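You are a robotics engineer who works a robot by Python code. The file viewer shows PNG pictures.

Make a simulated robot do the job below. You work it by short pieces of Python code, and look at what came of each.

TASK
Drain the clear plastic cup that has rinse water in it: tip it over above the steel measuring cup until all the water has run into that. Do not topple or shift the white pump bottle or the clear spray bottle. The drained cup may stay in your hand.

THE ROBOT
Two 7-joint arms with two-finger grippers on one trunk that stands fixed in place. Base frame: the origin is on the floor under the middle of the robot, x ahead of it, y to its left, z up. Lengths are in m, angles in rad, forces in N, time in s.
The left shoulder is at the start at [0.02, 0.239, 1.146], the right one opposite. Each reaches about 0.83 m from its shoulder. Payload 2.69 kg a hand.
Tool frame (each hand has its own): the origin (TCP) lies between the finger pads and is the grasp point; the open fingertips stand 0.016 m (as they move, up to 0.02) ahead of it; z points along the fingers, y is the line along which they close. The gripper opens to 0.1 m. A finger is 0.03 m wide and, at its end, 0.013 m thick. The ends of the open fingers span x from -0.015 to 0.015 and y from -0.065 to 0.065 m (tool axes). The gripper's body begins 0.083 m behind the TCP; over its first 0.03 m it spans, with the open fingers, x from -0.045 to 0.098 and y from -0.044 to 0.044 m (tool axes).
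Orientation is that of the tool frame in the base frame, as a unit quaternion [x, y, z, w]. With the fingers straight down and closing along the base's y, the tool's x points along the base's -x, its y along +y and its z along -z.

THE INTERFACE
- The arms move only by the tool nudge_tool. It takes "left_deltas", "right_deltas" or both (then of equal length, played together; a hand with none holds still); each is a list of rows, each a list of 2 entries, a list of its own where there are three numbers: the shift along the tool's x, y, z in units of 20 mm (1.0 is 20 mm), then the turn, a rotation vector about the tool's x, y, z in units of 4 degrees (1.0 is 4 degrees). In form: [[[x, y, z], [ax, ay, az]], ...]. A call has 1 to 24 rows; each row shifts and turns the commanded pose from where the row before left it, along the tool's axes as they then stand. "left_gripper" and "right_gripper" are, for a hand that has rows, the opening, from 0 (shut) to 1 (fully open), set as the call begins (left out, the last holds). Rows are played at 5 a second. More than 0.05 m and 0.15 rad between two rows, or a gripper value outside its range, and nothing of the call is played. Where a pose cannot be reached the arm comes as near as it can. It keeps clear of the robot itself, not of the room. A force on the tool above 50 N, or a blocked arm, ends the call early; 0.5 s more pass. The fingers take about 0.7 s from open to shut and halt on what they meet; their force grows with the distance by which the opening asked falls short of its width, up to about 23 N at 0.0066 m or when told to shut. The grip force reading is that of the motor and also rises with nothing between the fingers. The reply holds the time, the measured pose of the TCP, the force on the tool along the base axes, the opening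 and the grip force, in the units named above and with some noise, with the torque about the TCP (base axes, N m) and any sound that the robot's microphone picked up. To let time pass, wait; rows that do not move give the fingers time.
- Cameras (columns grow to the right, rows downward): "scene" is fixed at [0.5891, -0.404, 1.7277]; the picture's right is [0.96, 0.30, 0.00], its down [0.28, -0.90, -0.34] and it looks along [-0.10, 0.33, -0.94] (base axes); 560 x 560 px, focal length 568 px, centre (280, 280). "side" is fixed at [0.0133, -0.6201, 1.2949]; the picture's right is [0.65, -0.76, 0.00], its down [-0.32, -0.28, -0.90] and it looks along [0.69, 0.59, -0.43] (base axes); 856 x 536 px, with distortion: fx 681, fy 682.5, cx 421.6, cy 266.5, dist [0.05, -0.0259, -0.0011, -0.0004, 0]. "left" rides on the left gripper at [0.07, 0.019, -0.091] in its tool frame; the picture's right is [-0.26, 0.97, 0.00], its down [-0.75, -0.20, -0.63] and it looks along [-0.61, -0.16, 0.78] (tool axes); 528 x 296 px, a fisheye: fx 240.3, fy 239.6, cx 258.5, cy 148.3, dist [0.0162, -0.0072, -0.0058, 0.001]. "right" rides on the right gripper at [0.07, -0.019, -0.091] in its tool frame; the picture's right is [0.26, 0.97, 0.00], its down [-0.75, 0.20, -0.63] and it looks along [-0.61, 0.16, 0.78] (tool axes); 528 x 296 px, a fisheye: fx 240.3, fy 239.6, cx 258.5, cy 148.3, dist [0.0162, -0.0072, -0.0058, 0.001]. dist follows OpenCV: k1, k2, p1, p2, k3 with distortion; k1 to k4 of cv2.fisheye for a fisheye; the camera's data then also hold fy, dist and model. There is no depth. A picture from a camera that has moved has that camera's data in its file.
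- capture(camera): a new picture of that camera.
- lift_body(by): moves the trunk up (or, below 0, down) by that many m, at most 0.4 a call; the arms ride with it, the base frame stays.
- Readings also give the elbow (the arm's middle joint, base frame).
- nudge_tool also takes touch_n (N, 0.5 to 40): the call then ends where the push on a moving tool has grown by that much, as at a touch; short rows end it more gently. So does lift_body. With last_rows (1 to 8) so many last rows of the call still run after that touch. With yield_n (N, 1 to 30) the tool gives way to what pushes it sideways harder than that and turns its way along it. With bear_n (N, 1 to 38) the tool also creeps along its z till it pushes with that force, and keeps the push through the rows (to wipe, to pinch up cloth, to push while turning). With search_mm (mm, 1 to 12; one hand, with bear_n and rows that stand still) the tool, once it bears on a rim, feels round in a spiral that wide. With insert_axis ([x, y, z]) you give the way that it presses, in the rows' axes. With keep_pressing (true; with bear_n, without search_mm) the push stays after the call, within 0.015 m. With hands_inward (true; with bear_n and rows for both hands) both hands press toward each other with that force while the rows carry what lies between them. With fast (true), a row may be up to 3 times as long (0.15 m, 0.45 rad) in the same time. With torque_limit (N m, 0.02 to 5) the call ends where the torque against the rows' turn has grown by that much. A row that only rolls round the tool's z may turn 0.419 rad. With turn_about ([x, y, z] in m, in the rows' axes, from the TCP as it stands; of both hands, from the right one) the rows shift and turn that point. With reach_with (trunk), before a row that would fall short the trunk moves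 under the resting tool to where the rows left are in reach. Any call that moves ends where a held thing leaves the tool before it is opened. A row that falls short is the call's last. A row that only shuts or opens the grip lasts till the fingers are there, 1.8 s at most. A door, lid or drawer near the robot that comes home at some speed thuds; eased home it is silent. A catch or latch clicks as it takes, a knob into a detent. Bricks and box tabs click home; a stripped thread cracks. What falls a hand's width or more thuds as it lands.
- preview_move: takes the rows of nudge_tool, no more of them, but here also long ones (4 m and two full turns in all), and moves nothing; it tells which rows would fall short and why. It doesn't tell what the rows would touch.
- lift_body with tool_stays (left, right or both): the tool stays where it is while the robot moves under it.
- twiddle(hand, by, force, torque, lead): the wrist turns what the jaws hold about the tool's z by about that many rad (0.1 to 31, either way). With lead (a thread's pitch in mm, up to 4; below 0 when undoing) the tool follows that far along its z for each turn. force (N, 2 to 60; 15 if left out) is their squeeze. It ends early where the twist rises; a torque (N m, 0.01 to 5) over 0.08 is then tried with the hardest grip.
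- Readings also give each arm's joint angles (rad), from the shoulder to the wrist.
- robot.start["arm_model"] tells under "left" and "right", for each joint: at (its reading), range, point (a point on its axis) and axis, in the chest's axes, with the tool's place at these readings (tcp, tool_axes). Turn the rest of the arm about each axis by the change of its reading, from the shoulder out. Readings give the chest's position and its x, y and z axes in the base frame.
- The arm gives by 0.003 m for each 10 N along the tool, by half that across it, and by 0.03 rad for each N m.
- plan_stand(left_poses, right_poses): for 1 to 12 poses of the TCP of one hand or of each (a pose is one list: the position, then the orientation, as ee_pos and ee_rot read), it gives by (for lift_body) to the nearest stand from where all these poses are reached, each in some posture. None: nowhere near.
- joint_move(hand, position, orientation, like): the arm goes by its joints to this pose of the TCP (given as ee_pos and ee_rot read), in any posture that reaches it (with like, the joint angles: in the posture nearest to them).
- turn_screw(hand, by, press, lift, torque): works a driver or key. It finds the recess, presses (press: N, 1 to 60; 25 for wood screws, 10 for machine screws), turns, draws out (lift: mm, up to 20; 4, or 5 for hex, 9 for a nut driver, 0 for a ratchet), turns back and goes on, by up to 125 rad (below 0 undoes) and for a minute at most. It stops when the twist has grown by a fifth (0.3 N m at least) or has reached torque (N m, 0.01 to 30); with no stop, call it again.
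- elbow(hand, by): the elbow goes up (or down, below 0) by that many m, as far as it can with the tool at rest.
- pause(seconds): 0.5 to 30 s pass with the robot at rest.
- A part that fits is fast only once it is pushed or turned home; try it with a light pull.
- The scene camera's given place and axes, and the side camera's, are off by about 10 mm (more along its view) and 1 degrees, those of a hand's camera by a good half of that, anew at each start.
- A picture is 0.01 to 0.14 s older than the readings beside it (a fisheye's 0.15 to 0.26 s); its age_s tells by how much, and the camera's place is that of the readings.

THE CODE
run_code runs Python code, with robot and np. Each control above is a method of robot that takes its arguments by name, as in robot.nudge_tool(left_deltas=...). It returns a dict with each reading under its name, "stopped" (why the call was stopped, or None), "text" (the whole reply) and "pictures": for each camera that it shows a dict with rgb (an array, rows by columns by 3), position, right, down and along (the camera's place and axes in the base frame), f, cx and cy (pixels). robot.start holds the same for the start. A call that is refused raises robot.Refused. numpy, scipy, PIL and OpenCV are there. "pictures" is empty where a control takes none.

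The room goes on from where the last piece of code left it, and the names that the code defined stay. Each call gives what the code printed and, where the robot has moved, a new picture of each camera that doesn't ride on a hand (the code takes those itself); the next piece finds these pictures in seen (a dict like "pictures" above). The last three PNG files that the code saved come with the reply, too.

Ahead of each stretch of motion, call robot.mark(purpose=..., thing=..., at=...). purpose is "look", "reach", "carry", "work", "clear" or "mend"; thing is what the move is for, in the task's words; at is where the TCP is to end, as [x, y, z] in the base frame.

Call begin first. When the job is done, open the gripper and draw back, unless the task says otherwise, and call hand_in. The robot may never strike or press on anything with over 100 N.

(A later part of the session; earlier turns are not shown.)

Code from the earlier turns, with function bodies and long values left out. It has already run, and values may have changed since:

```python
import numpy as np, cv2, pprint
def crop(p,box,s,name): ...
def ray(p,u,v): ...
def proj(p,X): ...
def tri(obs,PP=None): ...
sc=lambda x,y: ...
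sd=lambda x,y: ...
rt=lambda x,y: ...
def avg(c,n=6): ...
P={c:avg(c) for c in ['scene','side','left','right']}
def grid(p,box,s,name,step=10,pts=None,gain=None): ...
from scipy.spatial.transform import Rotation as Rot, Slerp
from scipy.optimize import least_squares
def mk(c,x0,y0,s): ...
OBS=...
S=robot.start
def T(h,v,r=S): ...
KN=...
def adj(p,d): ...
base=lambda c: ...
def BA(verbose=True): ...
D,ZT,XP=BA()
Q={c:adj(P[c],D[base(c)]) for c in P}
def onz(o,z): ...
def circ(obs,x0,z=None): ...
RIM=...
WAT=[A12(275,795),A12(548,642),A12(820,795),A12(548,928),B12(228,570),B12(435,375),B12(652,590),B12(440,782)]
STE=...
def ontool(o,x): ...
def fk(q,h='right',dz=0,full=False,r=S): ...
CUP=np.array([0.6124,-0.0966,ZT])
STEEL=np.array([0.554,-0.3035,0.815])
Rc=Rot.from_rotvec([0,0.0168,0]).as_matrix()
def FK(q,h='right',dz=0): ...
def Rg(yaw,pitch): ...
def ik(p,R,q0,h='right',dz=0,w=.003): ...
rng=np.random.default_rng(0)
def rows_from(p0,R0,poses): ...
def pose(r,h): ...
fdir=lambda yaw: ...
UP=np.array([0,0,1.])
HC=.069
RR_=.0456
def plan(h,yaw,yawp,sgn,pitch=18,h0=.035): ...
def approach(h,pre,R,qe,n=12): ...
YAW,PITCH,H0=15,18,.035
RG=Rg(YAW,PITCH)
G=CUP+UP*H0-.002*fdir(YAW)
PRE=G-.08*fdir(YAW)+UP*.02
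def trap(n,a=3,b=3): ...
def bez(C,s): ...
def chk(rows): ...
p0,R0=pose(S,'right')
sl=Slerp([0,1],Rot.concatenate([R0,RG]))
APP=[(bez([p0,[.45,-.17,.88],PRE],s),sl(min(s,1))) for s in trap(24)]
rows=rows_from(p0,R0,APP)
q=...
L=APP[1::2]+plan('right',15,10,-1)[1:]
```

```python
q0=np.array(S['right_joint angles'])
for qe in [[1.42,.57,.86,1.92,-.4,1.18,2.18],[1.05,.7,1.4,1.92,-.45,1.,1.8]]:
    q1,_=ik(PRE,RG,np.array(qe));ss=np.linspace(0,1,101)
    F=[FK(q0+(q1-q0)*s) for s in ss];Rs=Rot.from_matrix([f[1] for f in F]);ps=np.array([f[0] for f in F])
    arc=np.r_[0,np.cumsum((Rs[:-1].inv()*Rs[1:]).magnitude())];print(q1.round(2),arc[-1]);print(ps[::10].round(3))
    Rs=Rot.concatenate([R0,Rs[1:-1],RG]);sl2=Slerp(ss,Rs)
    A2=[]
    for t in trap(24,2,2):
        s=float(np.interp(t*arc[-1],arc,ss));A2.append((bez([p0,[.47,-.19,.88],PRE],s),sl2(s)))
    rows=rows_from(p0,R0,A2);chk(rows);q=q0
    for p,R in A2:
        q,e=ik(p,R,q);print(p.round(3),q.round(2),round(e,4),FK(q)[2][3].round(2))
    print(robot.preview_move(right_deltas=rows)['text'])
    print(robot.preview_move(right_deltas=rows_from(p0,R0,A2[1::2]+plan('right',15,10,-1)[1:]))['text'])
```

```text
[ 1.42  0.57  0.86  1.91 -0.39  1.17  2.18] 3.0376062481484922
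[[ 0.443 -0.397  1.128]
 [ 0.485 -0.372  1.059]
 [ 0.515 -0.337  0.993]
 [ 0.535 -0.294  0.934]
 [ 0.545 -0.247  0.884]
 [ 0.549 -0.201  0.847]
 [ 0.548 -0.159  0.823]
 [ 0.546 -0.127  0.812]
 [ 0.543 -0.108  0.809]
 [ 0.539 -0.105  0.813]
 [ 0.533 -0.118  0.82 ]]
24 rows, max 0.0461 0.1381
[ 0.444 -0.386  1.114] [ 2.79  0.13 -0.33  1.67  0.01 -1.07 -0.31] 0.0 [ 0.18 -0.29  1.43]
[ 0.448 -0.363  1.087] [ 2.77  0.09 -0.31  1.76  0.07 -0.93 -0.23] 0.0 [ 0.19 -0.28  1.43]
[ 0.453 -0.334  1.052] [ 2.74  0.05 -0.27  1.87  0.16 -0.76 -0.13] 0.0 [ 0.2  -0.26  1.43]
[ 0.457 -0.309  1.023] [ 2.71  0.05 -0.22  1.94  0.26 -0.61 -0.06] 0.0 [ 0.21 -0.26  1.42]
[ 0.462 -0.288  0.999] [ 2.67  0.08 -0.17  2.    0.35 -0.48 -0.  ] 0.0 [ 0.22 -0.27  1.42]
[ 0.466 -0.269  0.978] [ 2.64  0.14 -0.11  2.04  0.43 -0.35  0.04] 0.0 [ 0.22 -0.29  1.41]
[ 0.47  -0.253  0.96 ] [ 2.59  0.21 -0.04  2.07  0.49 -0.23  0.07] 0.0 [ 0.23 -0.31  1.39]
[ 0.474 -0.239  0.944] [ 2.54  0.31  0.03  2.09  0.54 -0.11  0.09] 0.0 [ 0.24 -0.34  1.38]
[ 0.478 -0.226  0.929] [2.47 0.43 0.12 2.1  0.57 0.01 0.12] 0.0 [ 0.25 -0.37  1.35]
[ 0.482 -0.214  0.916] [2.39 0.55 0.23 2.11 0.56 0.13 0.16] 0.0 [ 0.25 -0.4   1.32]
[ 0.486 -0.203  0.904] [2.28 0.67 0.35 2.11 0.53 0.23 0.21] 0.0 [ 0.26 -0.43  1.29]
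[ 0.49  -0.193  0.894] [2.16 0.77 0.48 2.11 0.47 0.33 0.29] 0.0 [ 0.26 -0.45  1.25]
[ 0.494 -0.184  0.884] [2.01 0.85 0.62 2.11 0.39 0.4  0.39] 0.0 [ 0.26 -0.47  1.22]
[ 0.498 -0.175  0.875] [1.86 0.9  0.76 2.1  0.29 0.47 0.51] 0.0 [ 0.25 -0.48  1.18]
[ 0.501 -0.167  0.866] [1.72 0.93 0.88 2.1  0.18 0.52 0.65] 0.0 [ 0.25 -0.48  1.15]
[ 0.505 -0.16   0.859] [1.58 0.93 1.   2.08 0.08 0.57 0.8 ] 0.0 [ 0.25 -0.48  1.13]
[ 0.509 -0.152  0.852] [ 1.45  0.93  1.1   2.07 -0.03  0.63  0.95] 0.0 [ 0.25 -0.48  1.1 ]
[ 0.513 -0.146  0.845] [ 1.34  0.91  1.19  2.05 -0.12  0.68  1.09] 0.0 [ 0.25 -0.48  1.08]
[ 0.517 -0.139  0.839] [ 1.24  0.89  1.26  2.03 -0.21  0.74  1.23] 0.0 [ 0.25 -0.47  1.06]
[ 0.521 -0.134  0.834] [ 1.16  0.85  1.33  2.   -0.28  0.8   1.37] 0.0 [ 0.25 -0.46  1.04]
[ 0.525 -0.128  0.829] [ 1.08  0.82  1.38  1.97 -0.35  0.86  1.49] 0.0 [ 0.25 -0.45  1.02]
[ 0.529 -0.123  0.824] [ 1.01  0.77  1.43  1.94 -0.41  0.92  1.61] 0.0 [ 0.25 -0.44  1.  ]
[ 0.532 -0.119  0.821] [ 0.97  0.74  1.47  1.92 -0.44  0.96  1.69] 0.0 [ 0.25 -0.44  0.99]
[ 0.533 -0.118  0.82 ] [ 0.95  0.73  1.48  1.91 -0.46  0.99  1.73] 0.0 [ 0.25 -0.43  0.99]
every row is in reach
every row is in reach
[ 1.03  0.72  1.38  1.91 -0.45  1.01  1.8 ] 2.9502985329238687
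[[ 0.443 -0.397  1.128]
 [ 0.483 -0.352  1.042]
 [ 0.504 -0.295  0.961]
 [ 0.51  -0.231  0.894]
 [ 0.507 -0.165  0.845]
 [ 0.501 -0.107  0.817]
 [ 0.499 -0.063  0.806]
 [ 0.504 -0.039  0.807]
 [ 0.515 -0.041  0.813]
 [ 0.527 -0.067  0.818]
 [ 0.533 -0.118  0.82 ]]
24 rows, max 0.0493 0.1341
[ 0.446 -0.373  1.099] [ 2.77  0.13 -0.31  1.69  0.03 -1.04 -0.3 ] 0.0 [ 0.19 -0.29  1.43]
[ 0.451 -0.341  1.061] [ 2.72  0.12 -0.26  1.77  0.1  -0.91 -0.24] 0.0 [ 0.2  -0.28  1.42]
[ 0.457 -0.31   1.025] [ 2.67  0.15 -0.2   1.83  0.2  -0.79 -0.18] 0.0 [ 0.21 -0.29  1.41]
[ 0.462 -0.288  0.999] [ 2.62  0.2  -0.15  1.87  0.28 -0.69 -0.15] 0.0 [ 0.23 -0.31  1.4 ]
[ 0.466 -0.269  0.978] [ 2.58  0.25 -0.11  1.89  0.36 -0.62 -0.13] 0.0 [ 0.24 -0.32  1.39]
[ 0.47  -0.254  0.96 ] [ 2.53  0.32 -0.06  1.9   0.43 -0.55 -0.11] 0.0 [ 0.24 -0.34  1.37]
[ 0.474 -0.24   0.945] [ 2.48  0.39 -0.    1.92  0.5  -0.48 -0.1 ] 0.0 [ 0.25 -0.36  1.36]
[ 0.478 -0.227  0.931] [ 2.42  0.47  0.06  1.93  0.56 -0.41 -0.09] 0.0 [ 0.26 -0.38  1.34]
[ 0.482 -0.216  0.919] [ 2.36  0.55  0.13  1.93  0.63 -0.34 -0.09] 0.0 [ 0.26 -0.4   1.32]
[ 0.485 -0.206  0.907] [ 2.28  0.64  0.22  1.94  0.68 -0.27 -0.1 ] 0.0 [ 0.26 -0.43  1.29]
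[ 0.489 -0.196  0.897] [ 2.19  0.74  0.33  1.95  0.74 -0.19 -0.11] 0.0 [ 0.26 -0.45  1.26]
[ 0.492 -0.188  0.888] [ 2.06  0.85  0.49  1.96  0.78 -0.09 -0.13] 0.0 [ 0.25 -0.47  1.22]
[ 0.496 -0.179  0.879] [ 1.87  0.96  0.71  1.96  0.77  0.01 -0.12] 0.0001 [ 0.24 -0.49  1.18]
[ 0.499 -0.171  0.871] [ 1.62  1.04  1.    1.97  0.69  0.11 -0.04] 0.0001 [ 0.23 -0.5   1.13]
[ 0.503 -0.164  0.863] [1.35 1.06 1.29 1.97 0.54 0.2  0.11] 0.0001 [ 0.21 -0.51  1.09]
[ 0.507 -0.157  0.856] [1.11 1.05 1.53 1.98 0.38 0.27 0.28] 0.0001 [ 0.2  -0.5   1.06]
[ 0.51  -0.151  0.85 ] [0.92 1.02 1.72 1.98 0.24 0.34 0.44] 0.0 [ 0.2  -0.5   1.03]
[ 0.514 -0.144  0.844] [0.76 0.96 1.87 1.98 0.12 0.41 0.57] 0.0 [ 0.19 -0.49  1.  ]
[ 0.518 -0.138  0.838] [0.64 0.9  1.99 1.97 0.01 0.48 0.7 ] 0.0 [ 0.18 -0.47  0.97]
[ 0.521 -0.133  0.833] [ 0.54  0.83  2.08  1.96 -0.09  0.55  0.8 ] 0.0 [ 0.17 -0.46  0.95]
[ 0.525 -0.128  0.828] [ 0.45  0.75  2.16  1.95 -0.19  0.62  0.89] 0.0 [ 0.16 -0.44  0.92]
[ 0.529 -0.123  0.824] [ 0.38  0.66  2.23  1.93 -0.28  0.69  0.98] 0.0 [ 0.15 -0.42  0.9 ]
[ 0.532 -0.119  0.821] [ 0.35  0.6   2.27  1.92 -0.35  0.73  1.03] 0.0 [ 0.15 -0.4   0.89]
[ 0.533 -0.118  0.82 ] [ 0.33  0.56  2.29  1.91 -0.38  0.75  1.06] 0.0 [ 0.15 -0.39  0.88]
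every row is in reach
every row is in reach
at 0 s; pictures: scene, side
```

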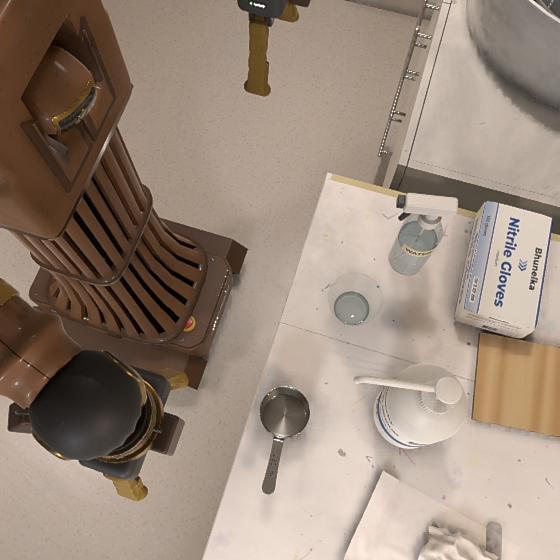

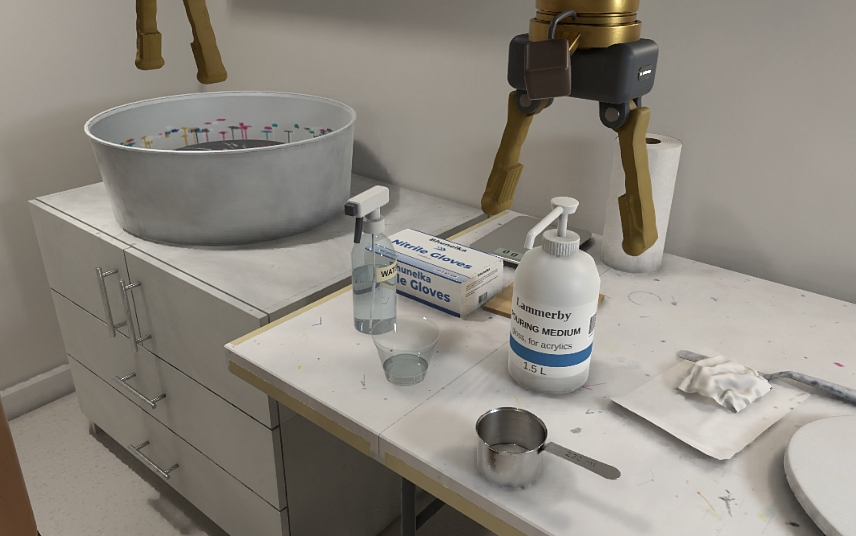

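```python
q1,_=ik(PRE,RG,np.array([1.42,.57,.86,1.92,-.4,1.18,2.18]))
Rs=Rot.from_matrix([FK(q0+(q1-q0)*s)[1] for s in ss]);Rs=Rot.concatenate([R0,Rs[1:-1],RG]);sl2=Slerp(ss,Rs)
arc=np.r_[0,np.cumsum((Rs[:-1].inv()*Rs[1:]).magnitude())]
A2=[]
for t in trap(24,3,2):
    s=float(np.interp(t*arc[-1],arc,ss));A2.append((bez([p0,[.47,-.19,.89],PRE],s),sl2(s)))
rows=rows_from(p0,R0,A2);chk(rows)
assert 'every row' in robot.preview_move(right_deltas=rows)['text']
robot.mark(purpose='reach',thing='clear plastic cup with rinse water',at=G.round(4).tolist())
r=robot.nudge_tool(right_deltas=rows,right_gripper=1.0);print(r['text']);r1=r
p,R=pose(r,'right');print(p-PRE,(R*RG.inv()).as_rotvec())
P['right_1']=avg('right',4);Q['right_1']=adj(P['right_1'],D['right'])
th=np.linspace(0,2*np.pi,40,endpoint=False);ring=lambda c,r:np.array(c)+r*np.stack([np.cos(th),np.sin(th),0*th],1)
M=np.vstack([ring(CUP,.026),ring(CUP+UP*.0174,.0304),ring(CUP+UP*HC,RR_)]+[XP[n] for n in ['blue','d3','red','d1','d2','d4','yel']])
grid(Q['right_1'],(0,0,528,296),3,'a.png',pts=proj(Q['right_1'],M))
```

```text
24 rows, max 0.0421 0.1414
time: 5.5
left_ee_pos: [0.4287, 0.057, 1.1865]
left_ee_rot: [0.0, 1.0, 0.002, -0.001]
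left_ft_force: [0.0, -0.7, -0.2]
left_torque: [-0.02, 0.0, 0.01]
left_gripper_width: 0.0999
left_grasp_force: 0.0
left_joint angles: [2.819, -0.072, 0.503, 1.497, -0.106, -1.316, 0.525]
left_elbow: [0.1472, 0.2003, 1.4448]
right_ee_pos: [0.5327, -0.1165, 0.8204]
right_ee_rot: [0.801, 0.103, 0.585, -0.075]
right_ft_force: [-0.9, 0.8, -1.0]
right_torque: [0.0, 0.01, 0.01]
right_gripper_width: 0.1
right_grasp_force: 0.0
right_joint angles: [0.834, 0.724, 1.623, 1.902, -0.471, 0.953, 1.635]
right_elbow: [0.2168, -0.4293, 0.9699]
right joints allow a turn about the tool's z of: [2.269, -5.236]
trunk travel left (down, up): [-0.372, 0.318]
chest position: [0.0204, 0.0005, 1.145]
chest axes: [[0.9999, 0.0001, -0.0172], [-0.0001, 1.0, 0.0001], [0.0172, 0.0, 0.9999]]
[-0.00049408  0.00132316  0.00067983] [ 0.00090838 -0.00484062 -0.00628646]
at 5 s; pictures: scene, side, a.png
```

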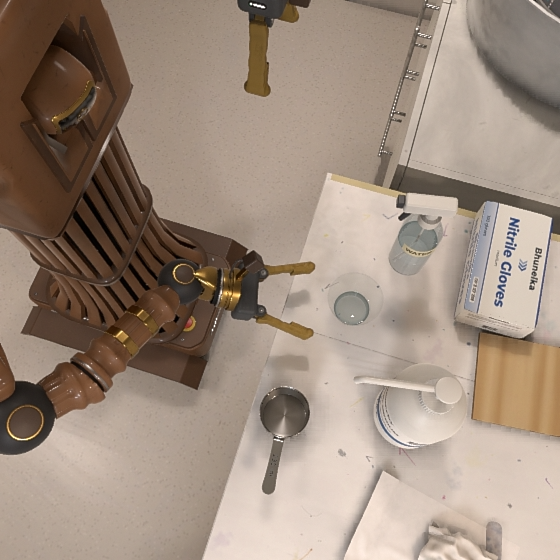

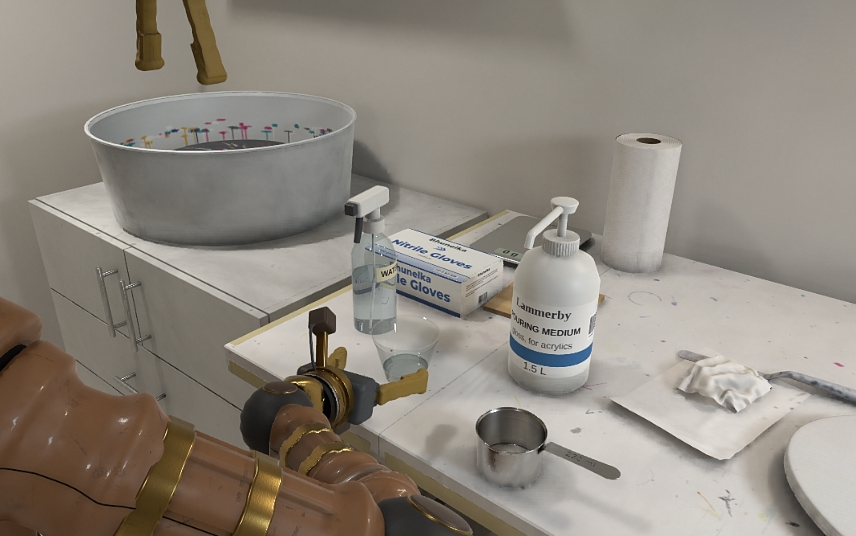

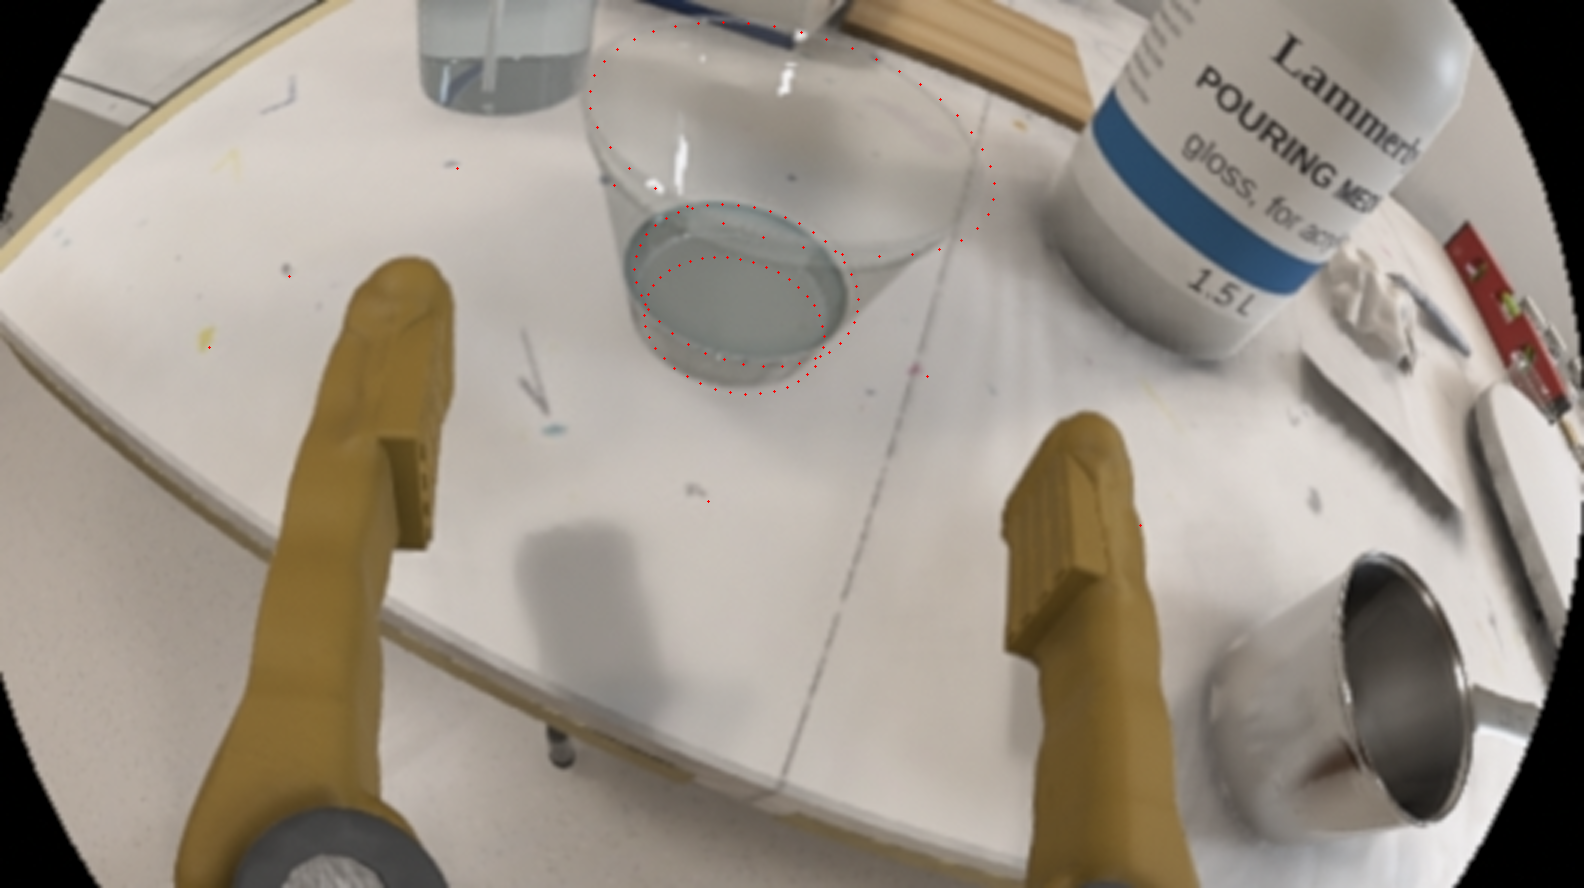

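```python
R3=mk('right_1',0,0,3)
for n,uv in dict(yel=(206,340),d1=(286,269),d2=(695,490),blue=(605,179),d3=(451,164),red=(915,370),seam=(782,785),blob=(1315,498)).items(): OBS[n][2].append(R3(*uv))
P['scene_1']=avg('scene',3);P['side_1']=avg('side',3)
Q['scene_1']=adj(P['scene_1'],D['scene']);Q['side_1']=adj(P['side_1'],D['side'])
tips=[T('right',[x,y,.009],r1) for y in(.0575,-.0575) for x in (0,)]
grid(Q['scene_1'],(245,245,390,350),9,'a.png',pts=proj(Q['scene_1'],tips))
grid(Q['side_1'],(320,310,460,420),9,'b.png',pts=proj(Q['side_1'],tips))
grid(Q['right_1'],(100,75,400,235),5,'c.png')
```

```text
at 5 s; pictures: a.png, b.png, c.png
```

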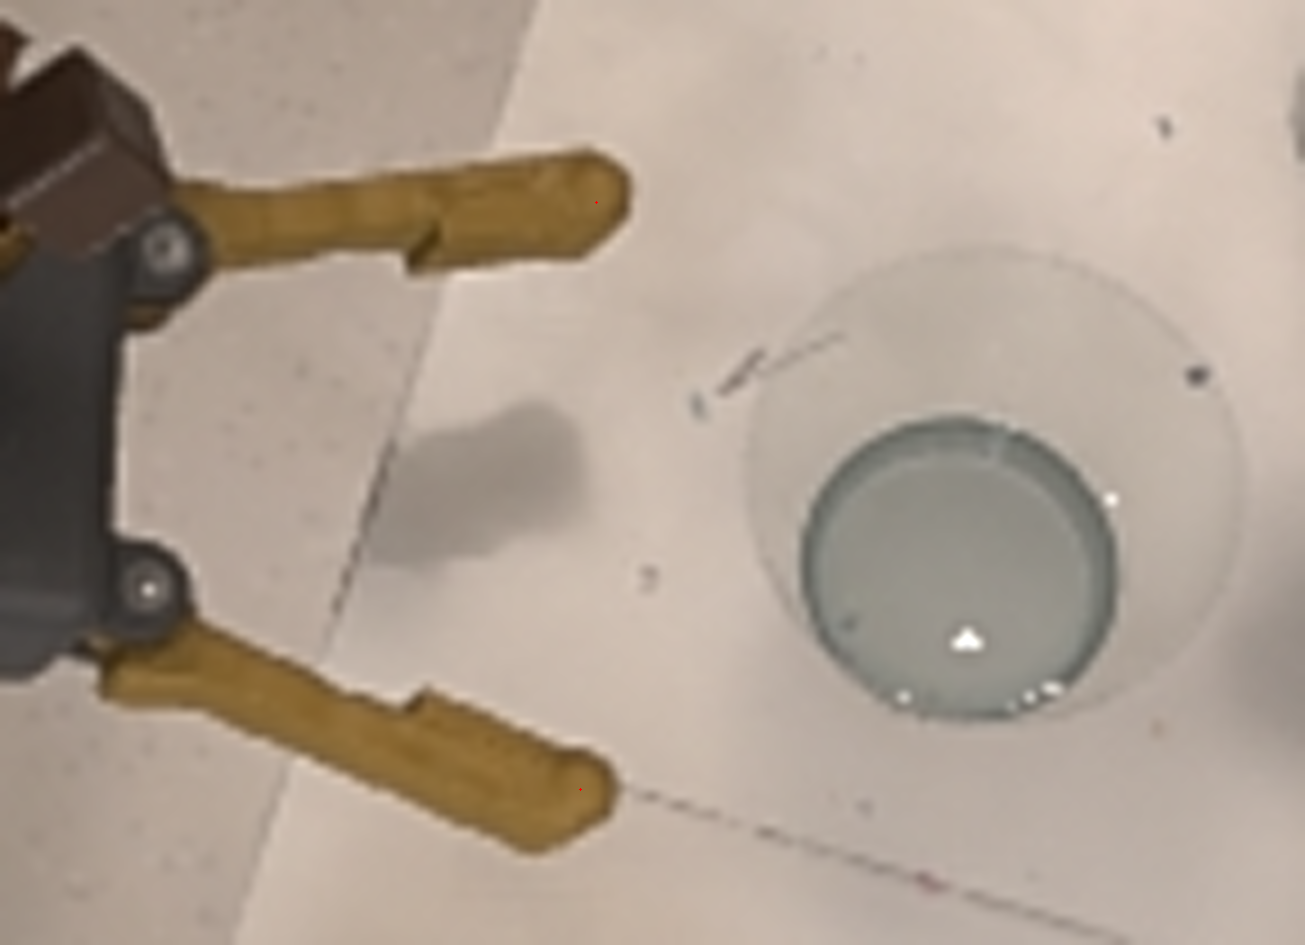

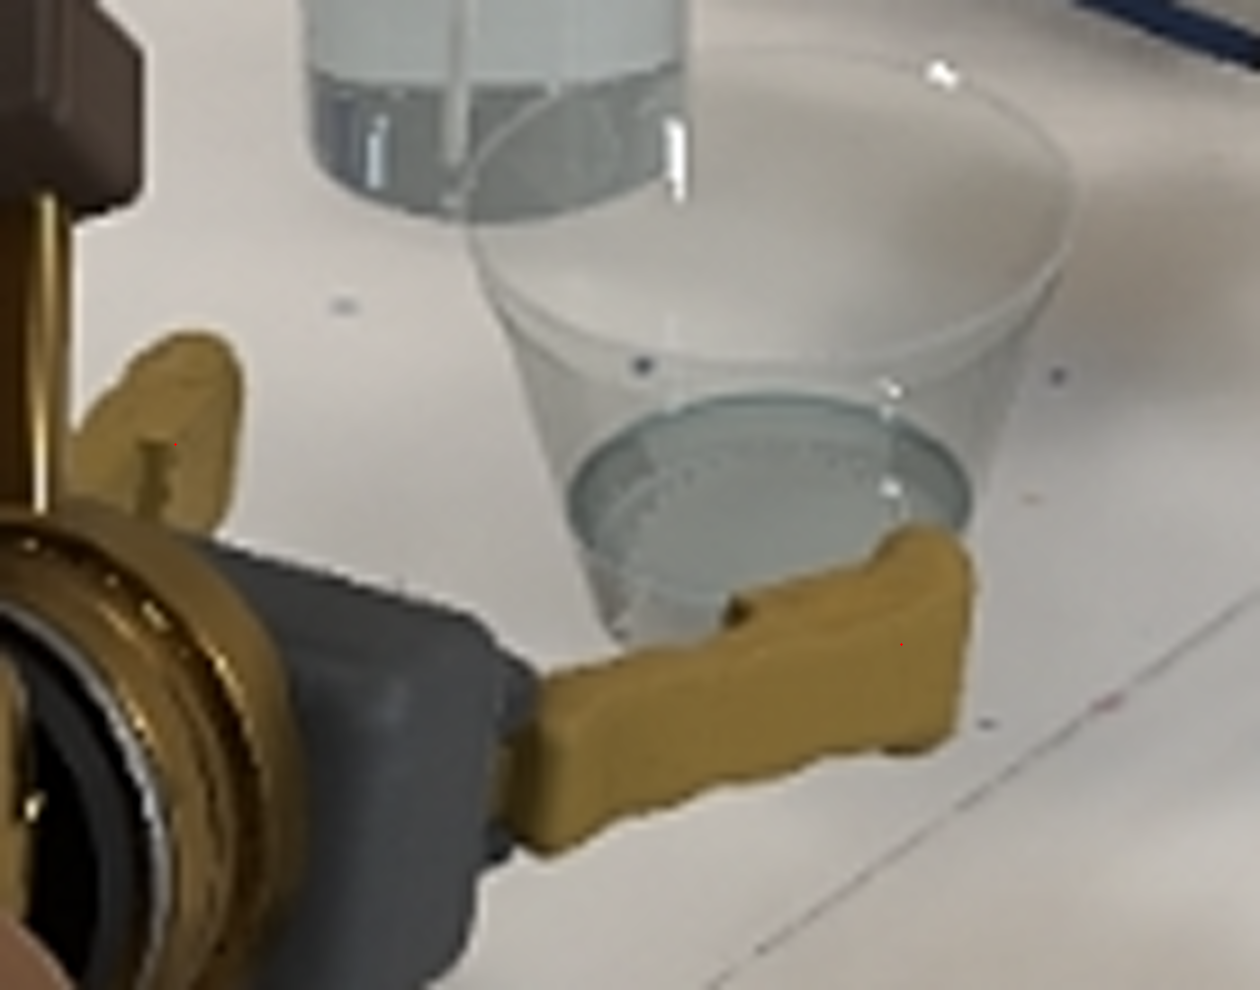

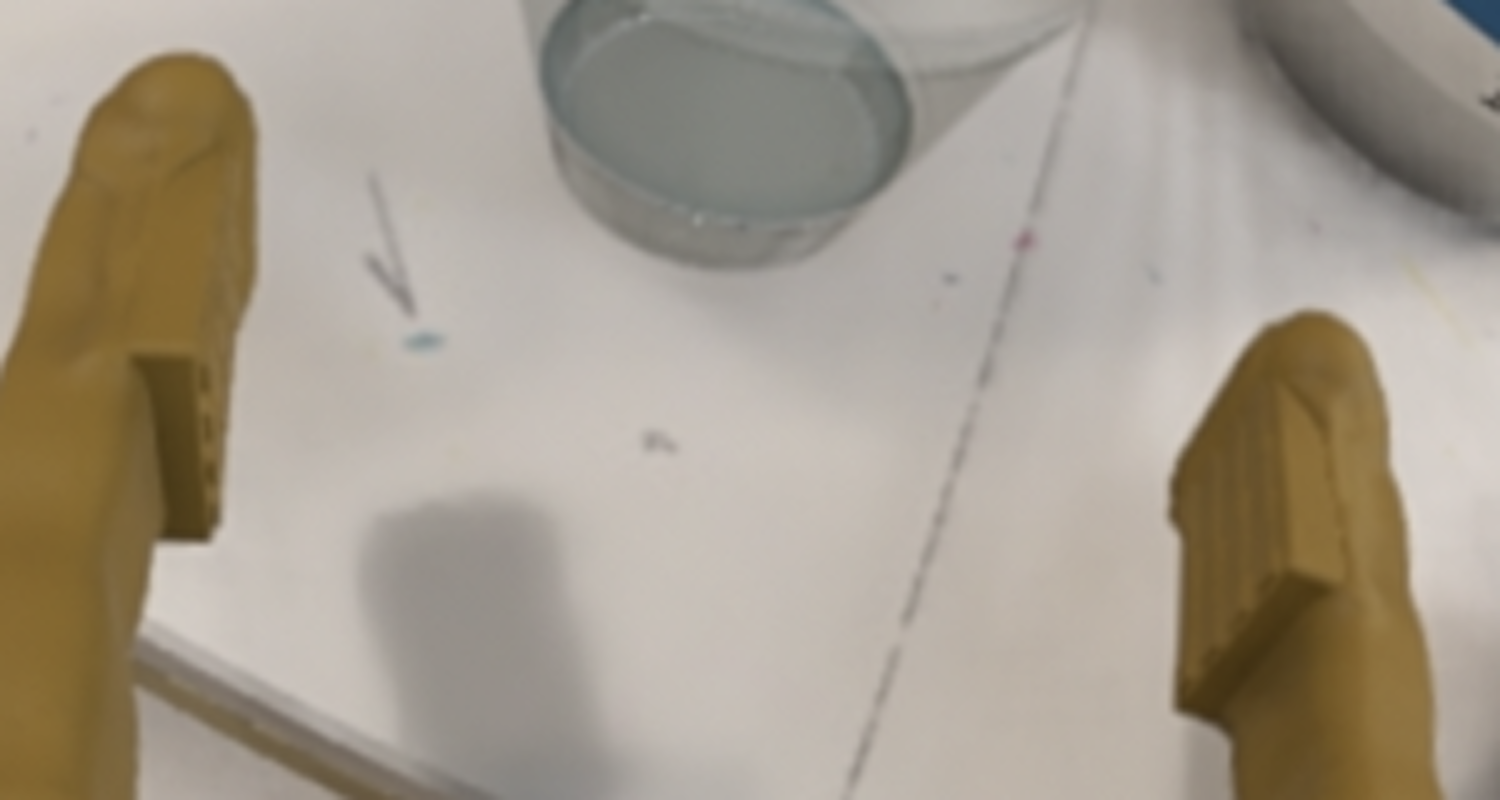

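```python
a9=mk('scene_1',245,245,9);b9=mk('side_1',320,310,9);c5=mk('right_1',100,75,5)
rr=[robot.capture(camera='right') for _ in range(3)]
print(rr[0].keys())
KN+= [(T('right',[0,.0575,.009],r1),[a9(560,800),b9(910,640)]),(T('right',[0,-.0575,.009],r1),[a9(580,205),b9(190,440)])]*2
D,ZT,XP=BA();Q={c:adj(P[c],D[base(c)]) for c in P}
pr,Rr=pose(r1,'right')
for o,x in [(c5(193,355),.0125),(c5(210,540),-.0125),(c5(1285,570),.0125),(c5(1178,708),-.0125)]:print(ontool(o,x))
print('rim',circ(RIM,[.61,-.1,.83,.045]));print('water',circ(WAT,[.61,-.1,.78,.03]));print('steel',circ(STE,[.55,-.3,.81,.04]))
cc=circ(RIM,[.61,-.1,.83,.045])[0];cw=circ(WAT,[.61,-.1,.78,.03])[0];cs=circ(STE,[.55,-.3,.81,.04])[0]
CUP=np.r_[(cc[:2]+cw[:2])/2,ZT];STEEL=cs[:3].copy()
M=np.vstack([ring(CUP,.026),ring(CUP+UP*.0174,.0304),ring(CUP+UP*HC,RR_),ring(STEEL,.0397)]+[XP[n] for n in ['blue','d3','red','d1','d2','d4','yel']])
grid(Q['right_1'],(0,0,528,296),3,'a.png',pts=proj(Q['right_1'],M))
```

```text
dict_keys(['stopped', 'text', 'taken', 'pictures'])
yel [0.5341 0.0339 0.7618] [0.4, 0.4, 0.1, 0.2, 0.0]
d1 [0.5661 0.0299 0.7621] [0.2, 0.2, 0.1, 0.2, 0.1]
d2 [ 0.5573 -0.1087  0.7622] [0.1, 0.1, 0.4, 0.1, 0.0]
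blue [ 0.6504 -0.0353  0.7621] [0.2, 0.1, 0.1, 0.2]
d3 [0.6312 0.0144 0.7621] [0.1, 0.3, 0.1, 0.0]
red [ 0.6255 -0.1514  0.7617] [0.4, 0.1, 0.2, 0.3]
seam [ 0.5004 -0.1511  0.7616] [0.9, 0.8, 0.5, 0.5, 0.2]
corner [0.5017 0.1644 0.7618] [0.8, 0.2, 0.8, 0.7]
blob [ 0.6626 -0.3309  0.7619] [0.3, 0.2, 0.4, 0.3]
d4 [ 0.6078 -0.2298  0.7619] [0.1, 0.1]
pumptop [ 0.7492 -0.2398  1.0149] [0.0, 0.3, 0.4]
nozzle [ 0.6356 -0.26    0.9962] [0.2, 0.2]
handle [ 0.5671 -0.4254  0.8119] [0.4, 0.2, 0.4, 0.5]
steel [ 0.5561 -0.3021  0.8114] [0.1, 0.3, 0.3, 0.4]
water [ 0.6147 -0.0942  0.78  ] [0.2, 0.3, 0.8]
spray [0.6311 0.0216 0.9735] [0.2, 0.4, 0.8]
board [ 0.8549 -0.2149  0.7655] [0.4, 0.7]
paper [ 0.7307 -0.3395  0.7759] [0.2, 0.1, 0.5]
tip side [ 0.1 -1. ]
tip scene [-1.3  0.2]
tip side [-1.1  0.3]
tip scene [-1.9 -0.2]
tip side [0.8 1.1]
tip side [0.9 0.1]
tip scene [0.4 1.2]
tip scene_1 [ 0.7 -0.6]
tip side_1 [-0.6  0.4]
tip scene_1 [0.3 0.4]
tip side_1 [-1.2  0.3]
tip scene_1 [ 0.7 -0.6]
tip side_1 [-0.6  0.4]
tip scene_1 [0.3 0.4]
tip side_1 [-1.2  0.3]
table 0.7619 0.0016 sd water [0.0018 0.0015 0.0025]
{'scene': array([-0.0081,  0.0019,  0.0006, -0.0049,  0.    ,  0.001 ]), 'side': array([ 0.0004, -0.0079,  0.0048,  0.0018,  0.0162,  0.0005]), 'left': array([ 0.0015, -0.0005, -0.0017,  0.0001,  0.0017, -0.0005]), 'right': array([ 0.0039, -0.0014,  0.0063,  0.0028,  0.0023,  0.    ])}
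[ 0.0125 -0.0405 -0.0244]
[-0.0125 -0.0427 -0.0201]
[ 0.0125  0.0429 -0.0249]
[-0.0125  0.0475 -0.0201]
rim (array([ 0.6148, -0.0934,  0.8318,  0.0458]), np.float64(0.0014))
water (array([ 0.6146, -0.0941,  0.7795,  0.0306]), np.float64(0.0013))
steel (array([ 0.5561, -0.3018,  0.8127,  0.0399]), np.float64(0.0011))
at 5 s; pictures: a.png
```

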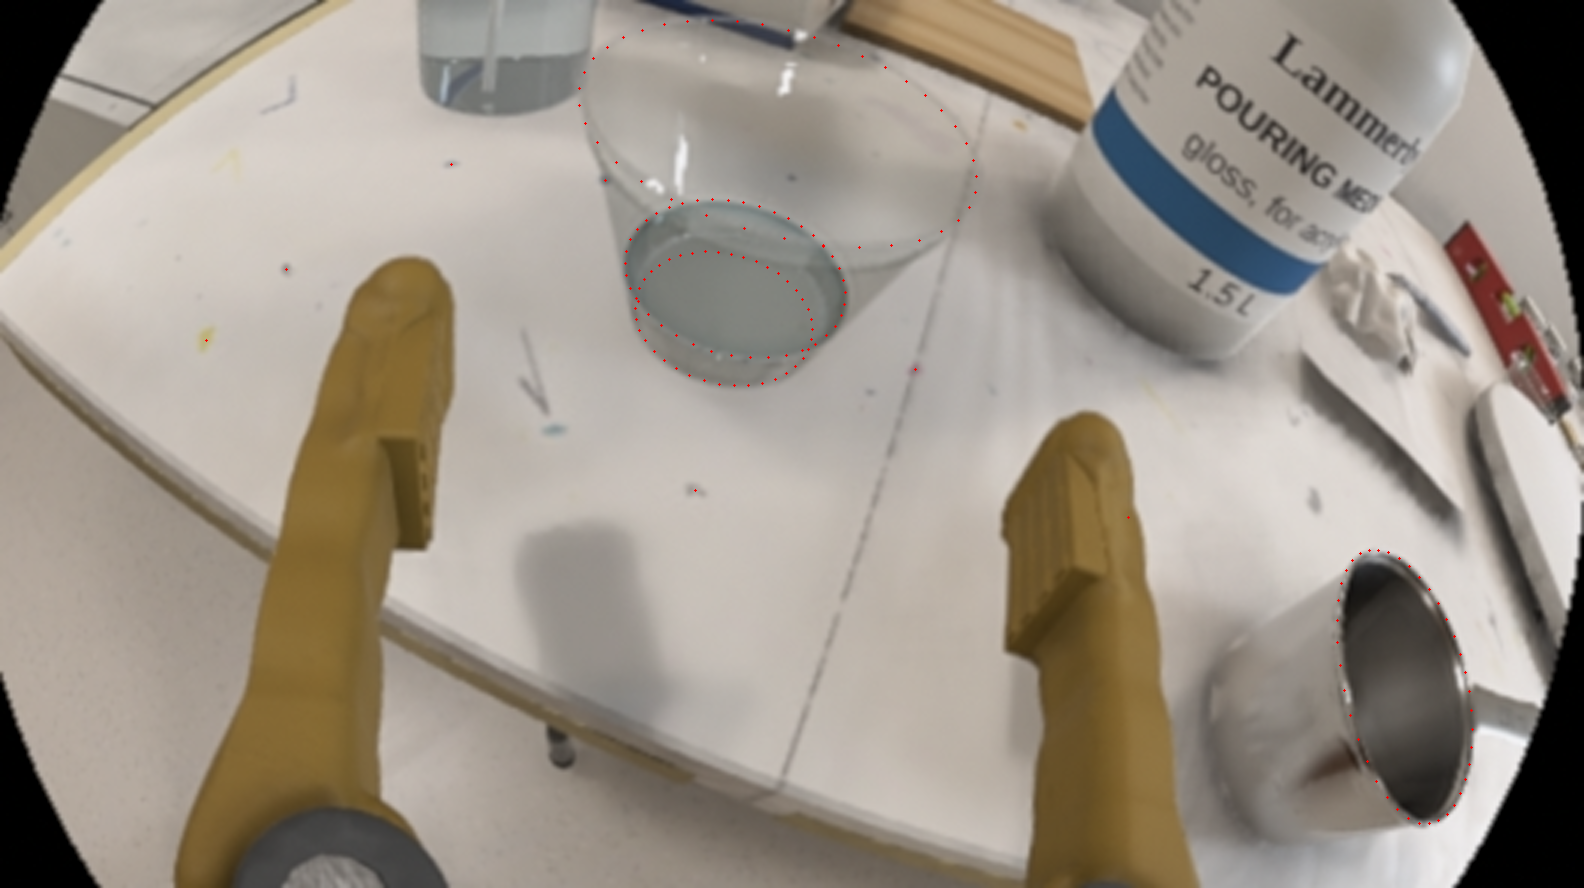

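```python
G=CUP+UP*H0-.003*fdir(YAW)+.0005*fdir(YAW+90)
CMD=(PRE,RG)
def go(L,**k):
    global CMD
    rows=rows_from(*CMD,L);chk(rows)
    r=robot.nudge_tool(right_deltas=rows,**k);CMD=L[-1]
    p,R=pose(r,'right')
    print('\n'.join(l for l in r['text'].split('\n') if not l.startswith(('left','chest','trunk'))));print('stopped',r['stopped'],'err',(p-CMD[0]).round(4),(R*CMD[1].inv()).as_rotvec().round(4))
    if r['stopped']: CMD=(p,R)
    return r
r2=go([(bez([PRE,G-.035*fdir(YAW)+UP*.003,G],s),RG) for s in trap(7,2,3)])
def look(c='right',n=3): return adj(avg(c,n),D[c])
h=look();grid(h,(0,0,528,296),3,'a.png',pts=proj(h,M))
s_=look('scene');grid(s_,(270,245,400,350),8,'b.png')
```

```text
7 rows, max 0.0201 0.0
time: 8.0
right_ee_pos: [0.6109, -0.0933, 0.7974]
right_ee_rot: [0.8, 0.104, 0.586, -0.076]
right_ft_force: [-0.3, 0.4, 1.0]
right_torque: [0.0, 0.02, 0.0]
right_gripper_width: 0.1
right_grasp_force: 0.2
right_joint angles: [0.906, 0.534, 1.634, 1.539, -0.447, 0.78, 1.681]
right_elbow: [0.2535, -0.378, 0.965]
right joints allow a turn about the tool's z of: [2.269, -4.887]
stopped None err [-0.0008  0.0007  0.0005] [ 0.0017 -0.0076 -0.0035]
at 8 s; pictures: scene, side, a.png, b.png
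```

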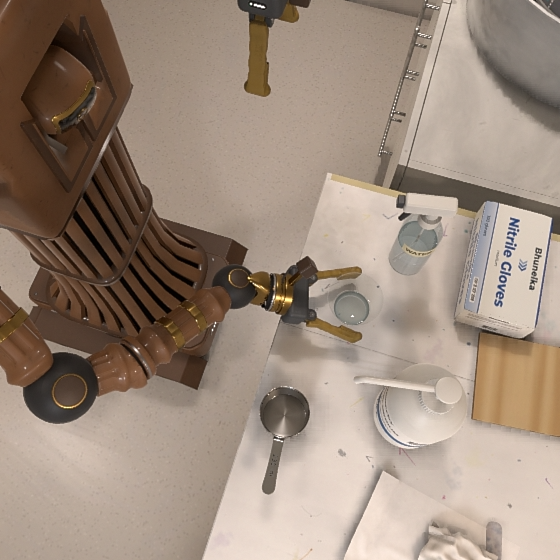

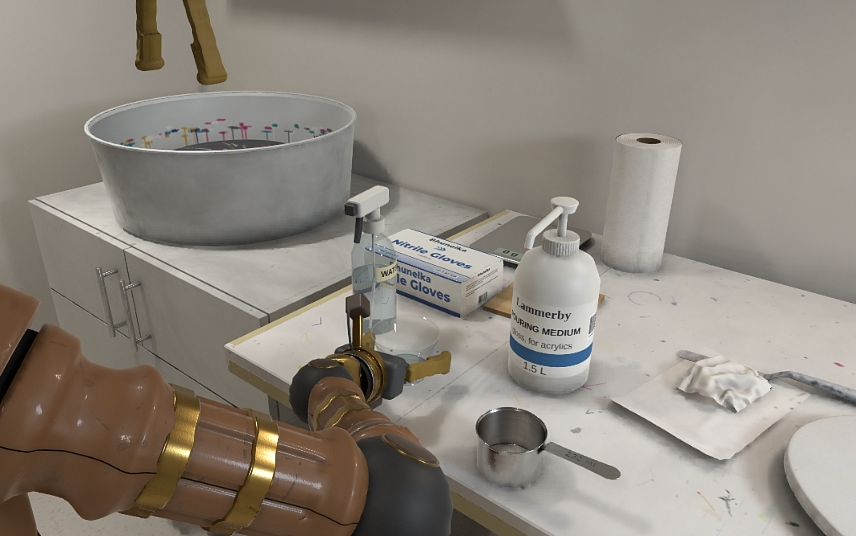

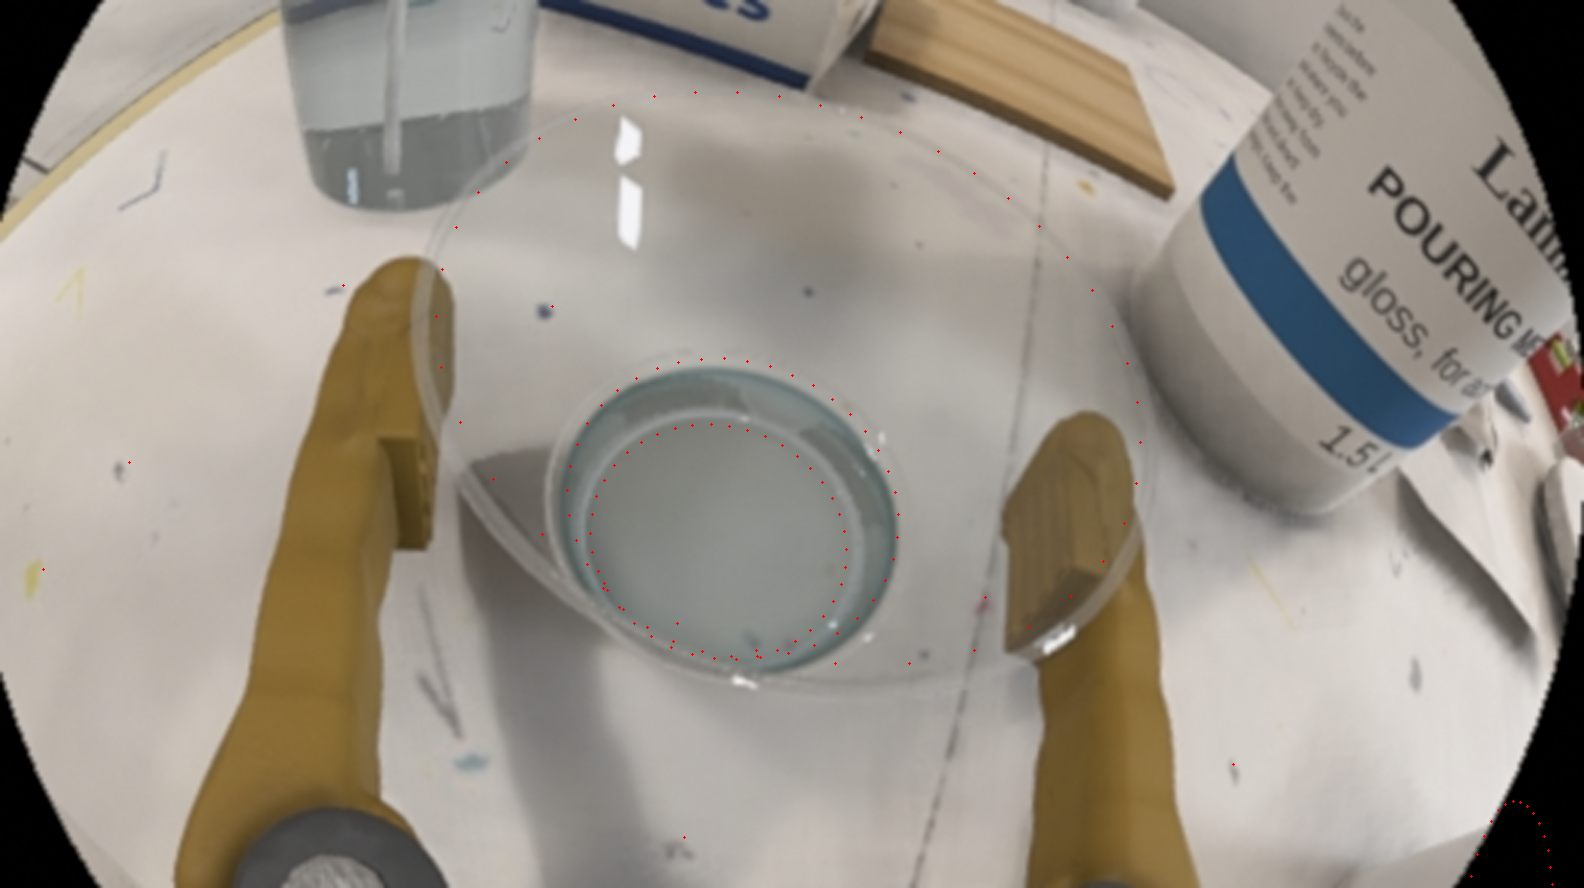

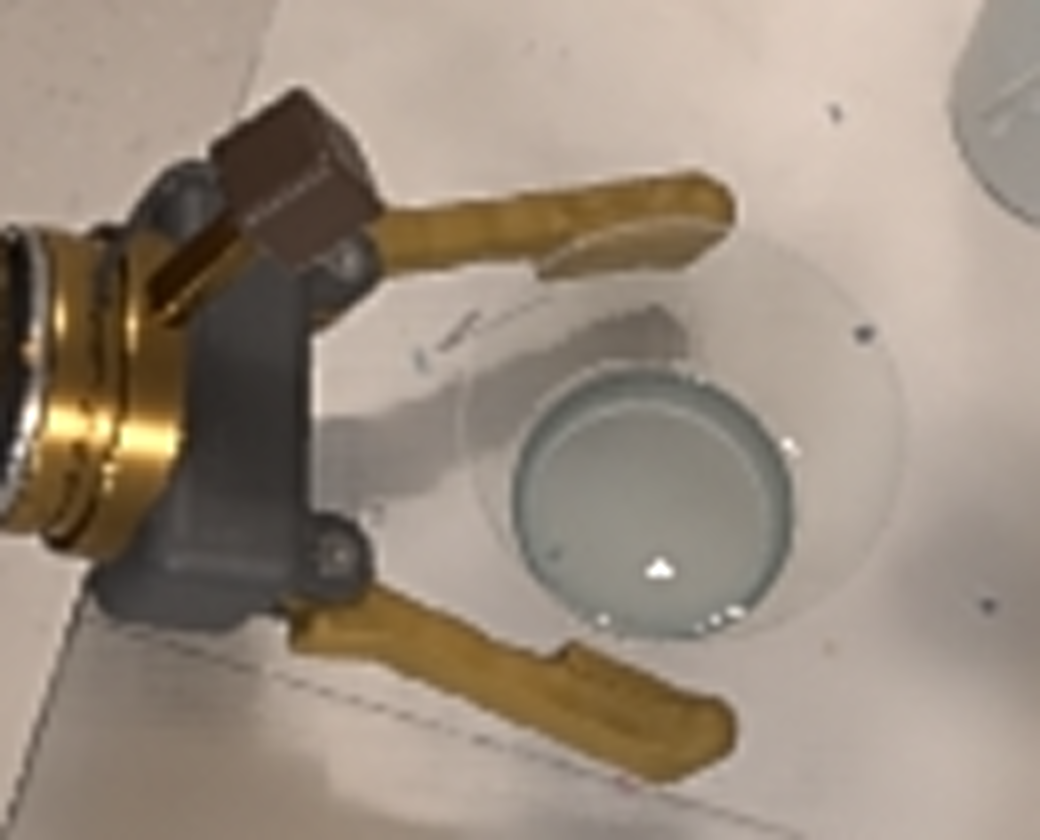

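```python
r3=go([CMD],right_gripper=0.76)
h=look();grid(h,(0,0,528,296),3,'a.png',pts=proj(h,M))
s_=look('scene');grid(s_,(270,245,400,350),8,'b.png')
```

```text
1 rows, max 0.0 0.0
time: 8.7
right_ee_pos: [0.6108, -0.0938, 0.7979]
right_ee_rot: [0.8, 0.105, 0.586, -0.076]
right_ft_force: [0.3, 0.3, 1.0]
right_mean force: [-0.12, 0.37, 1.14]
right_torque: [-0.05, -0.04, 0.0]
right_gripper_width: 0.0797
right_grasp_force: 7.2
right_joint angles: [0.906, 0.536, 1.634, 1.541, -0.449, 0.78, 1.681]
right_elbow: [0.2489, -0.3774, 0.9687]
right joints allow a turn about the tool's z of: [2.269, -4.887]
stopped None err [-0.0009  0.0002  0.001 ] [ 0.0005 -0.0077 -0.0019]
at 9 s; pictures: scene, side, a.png, b.png
```

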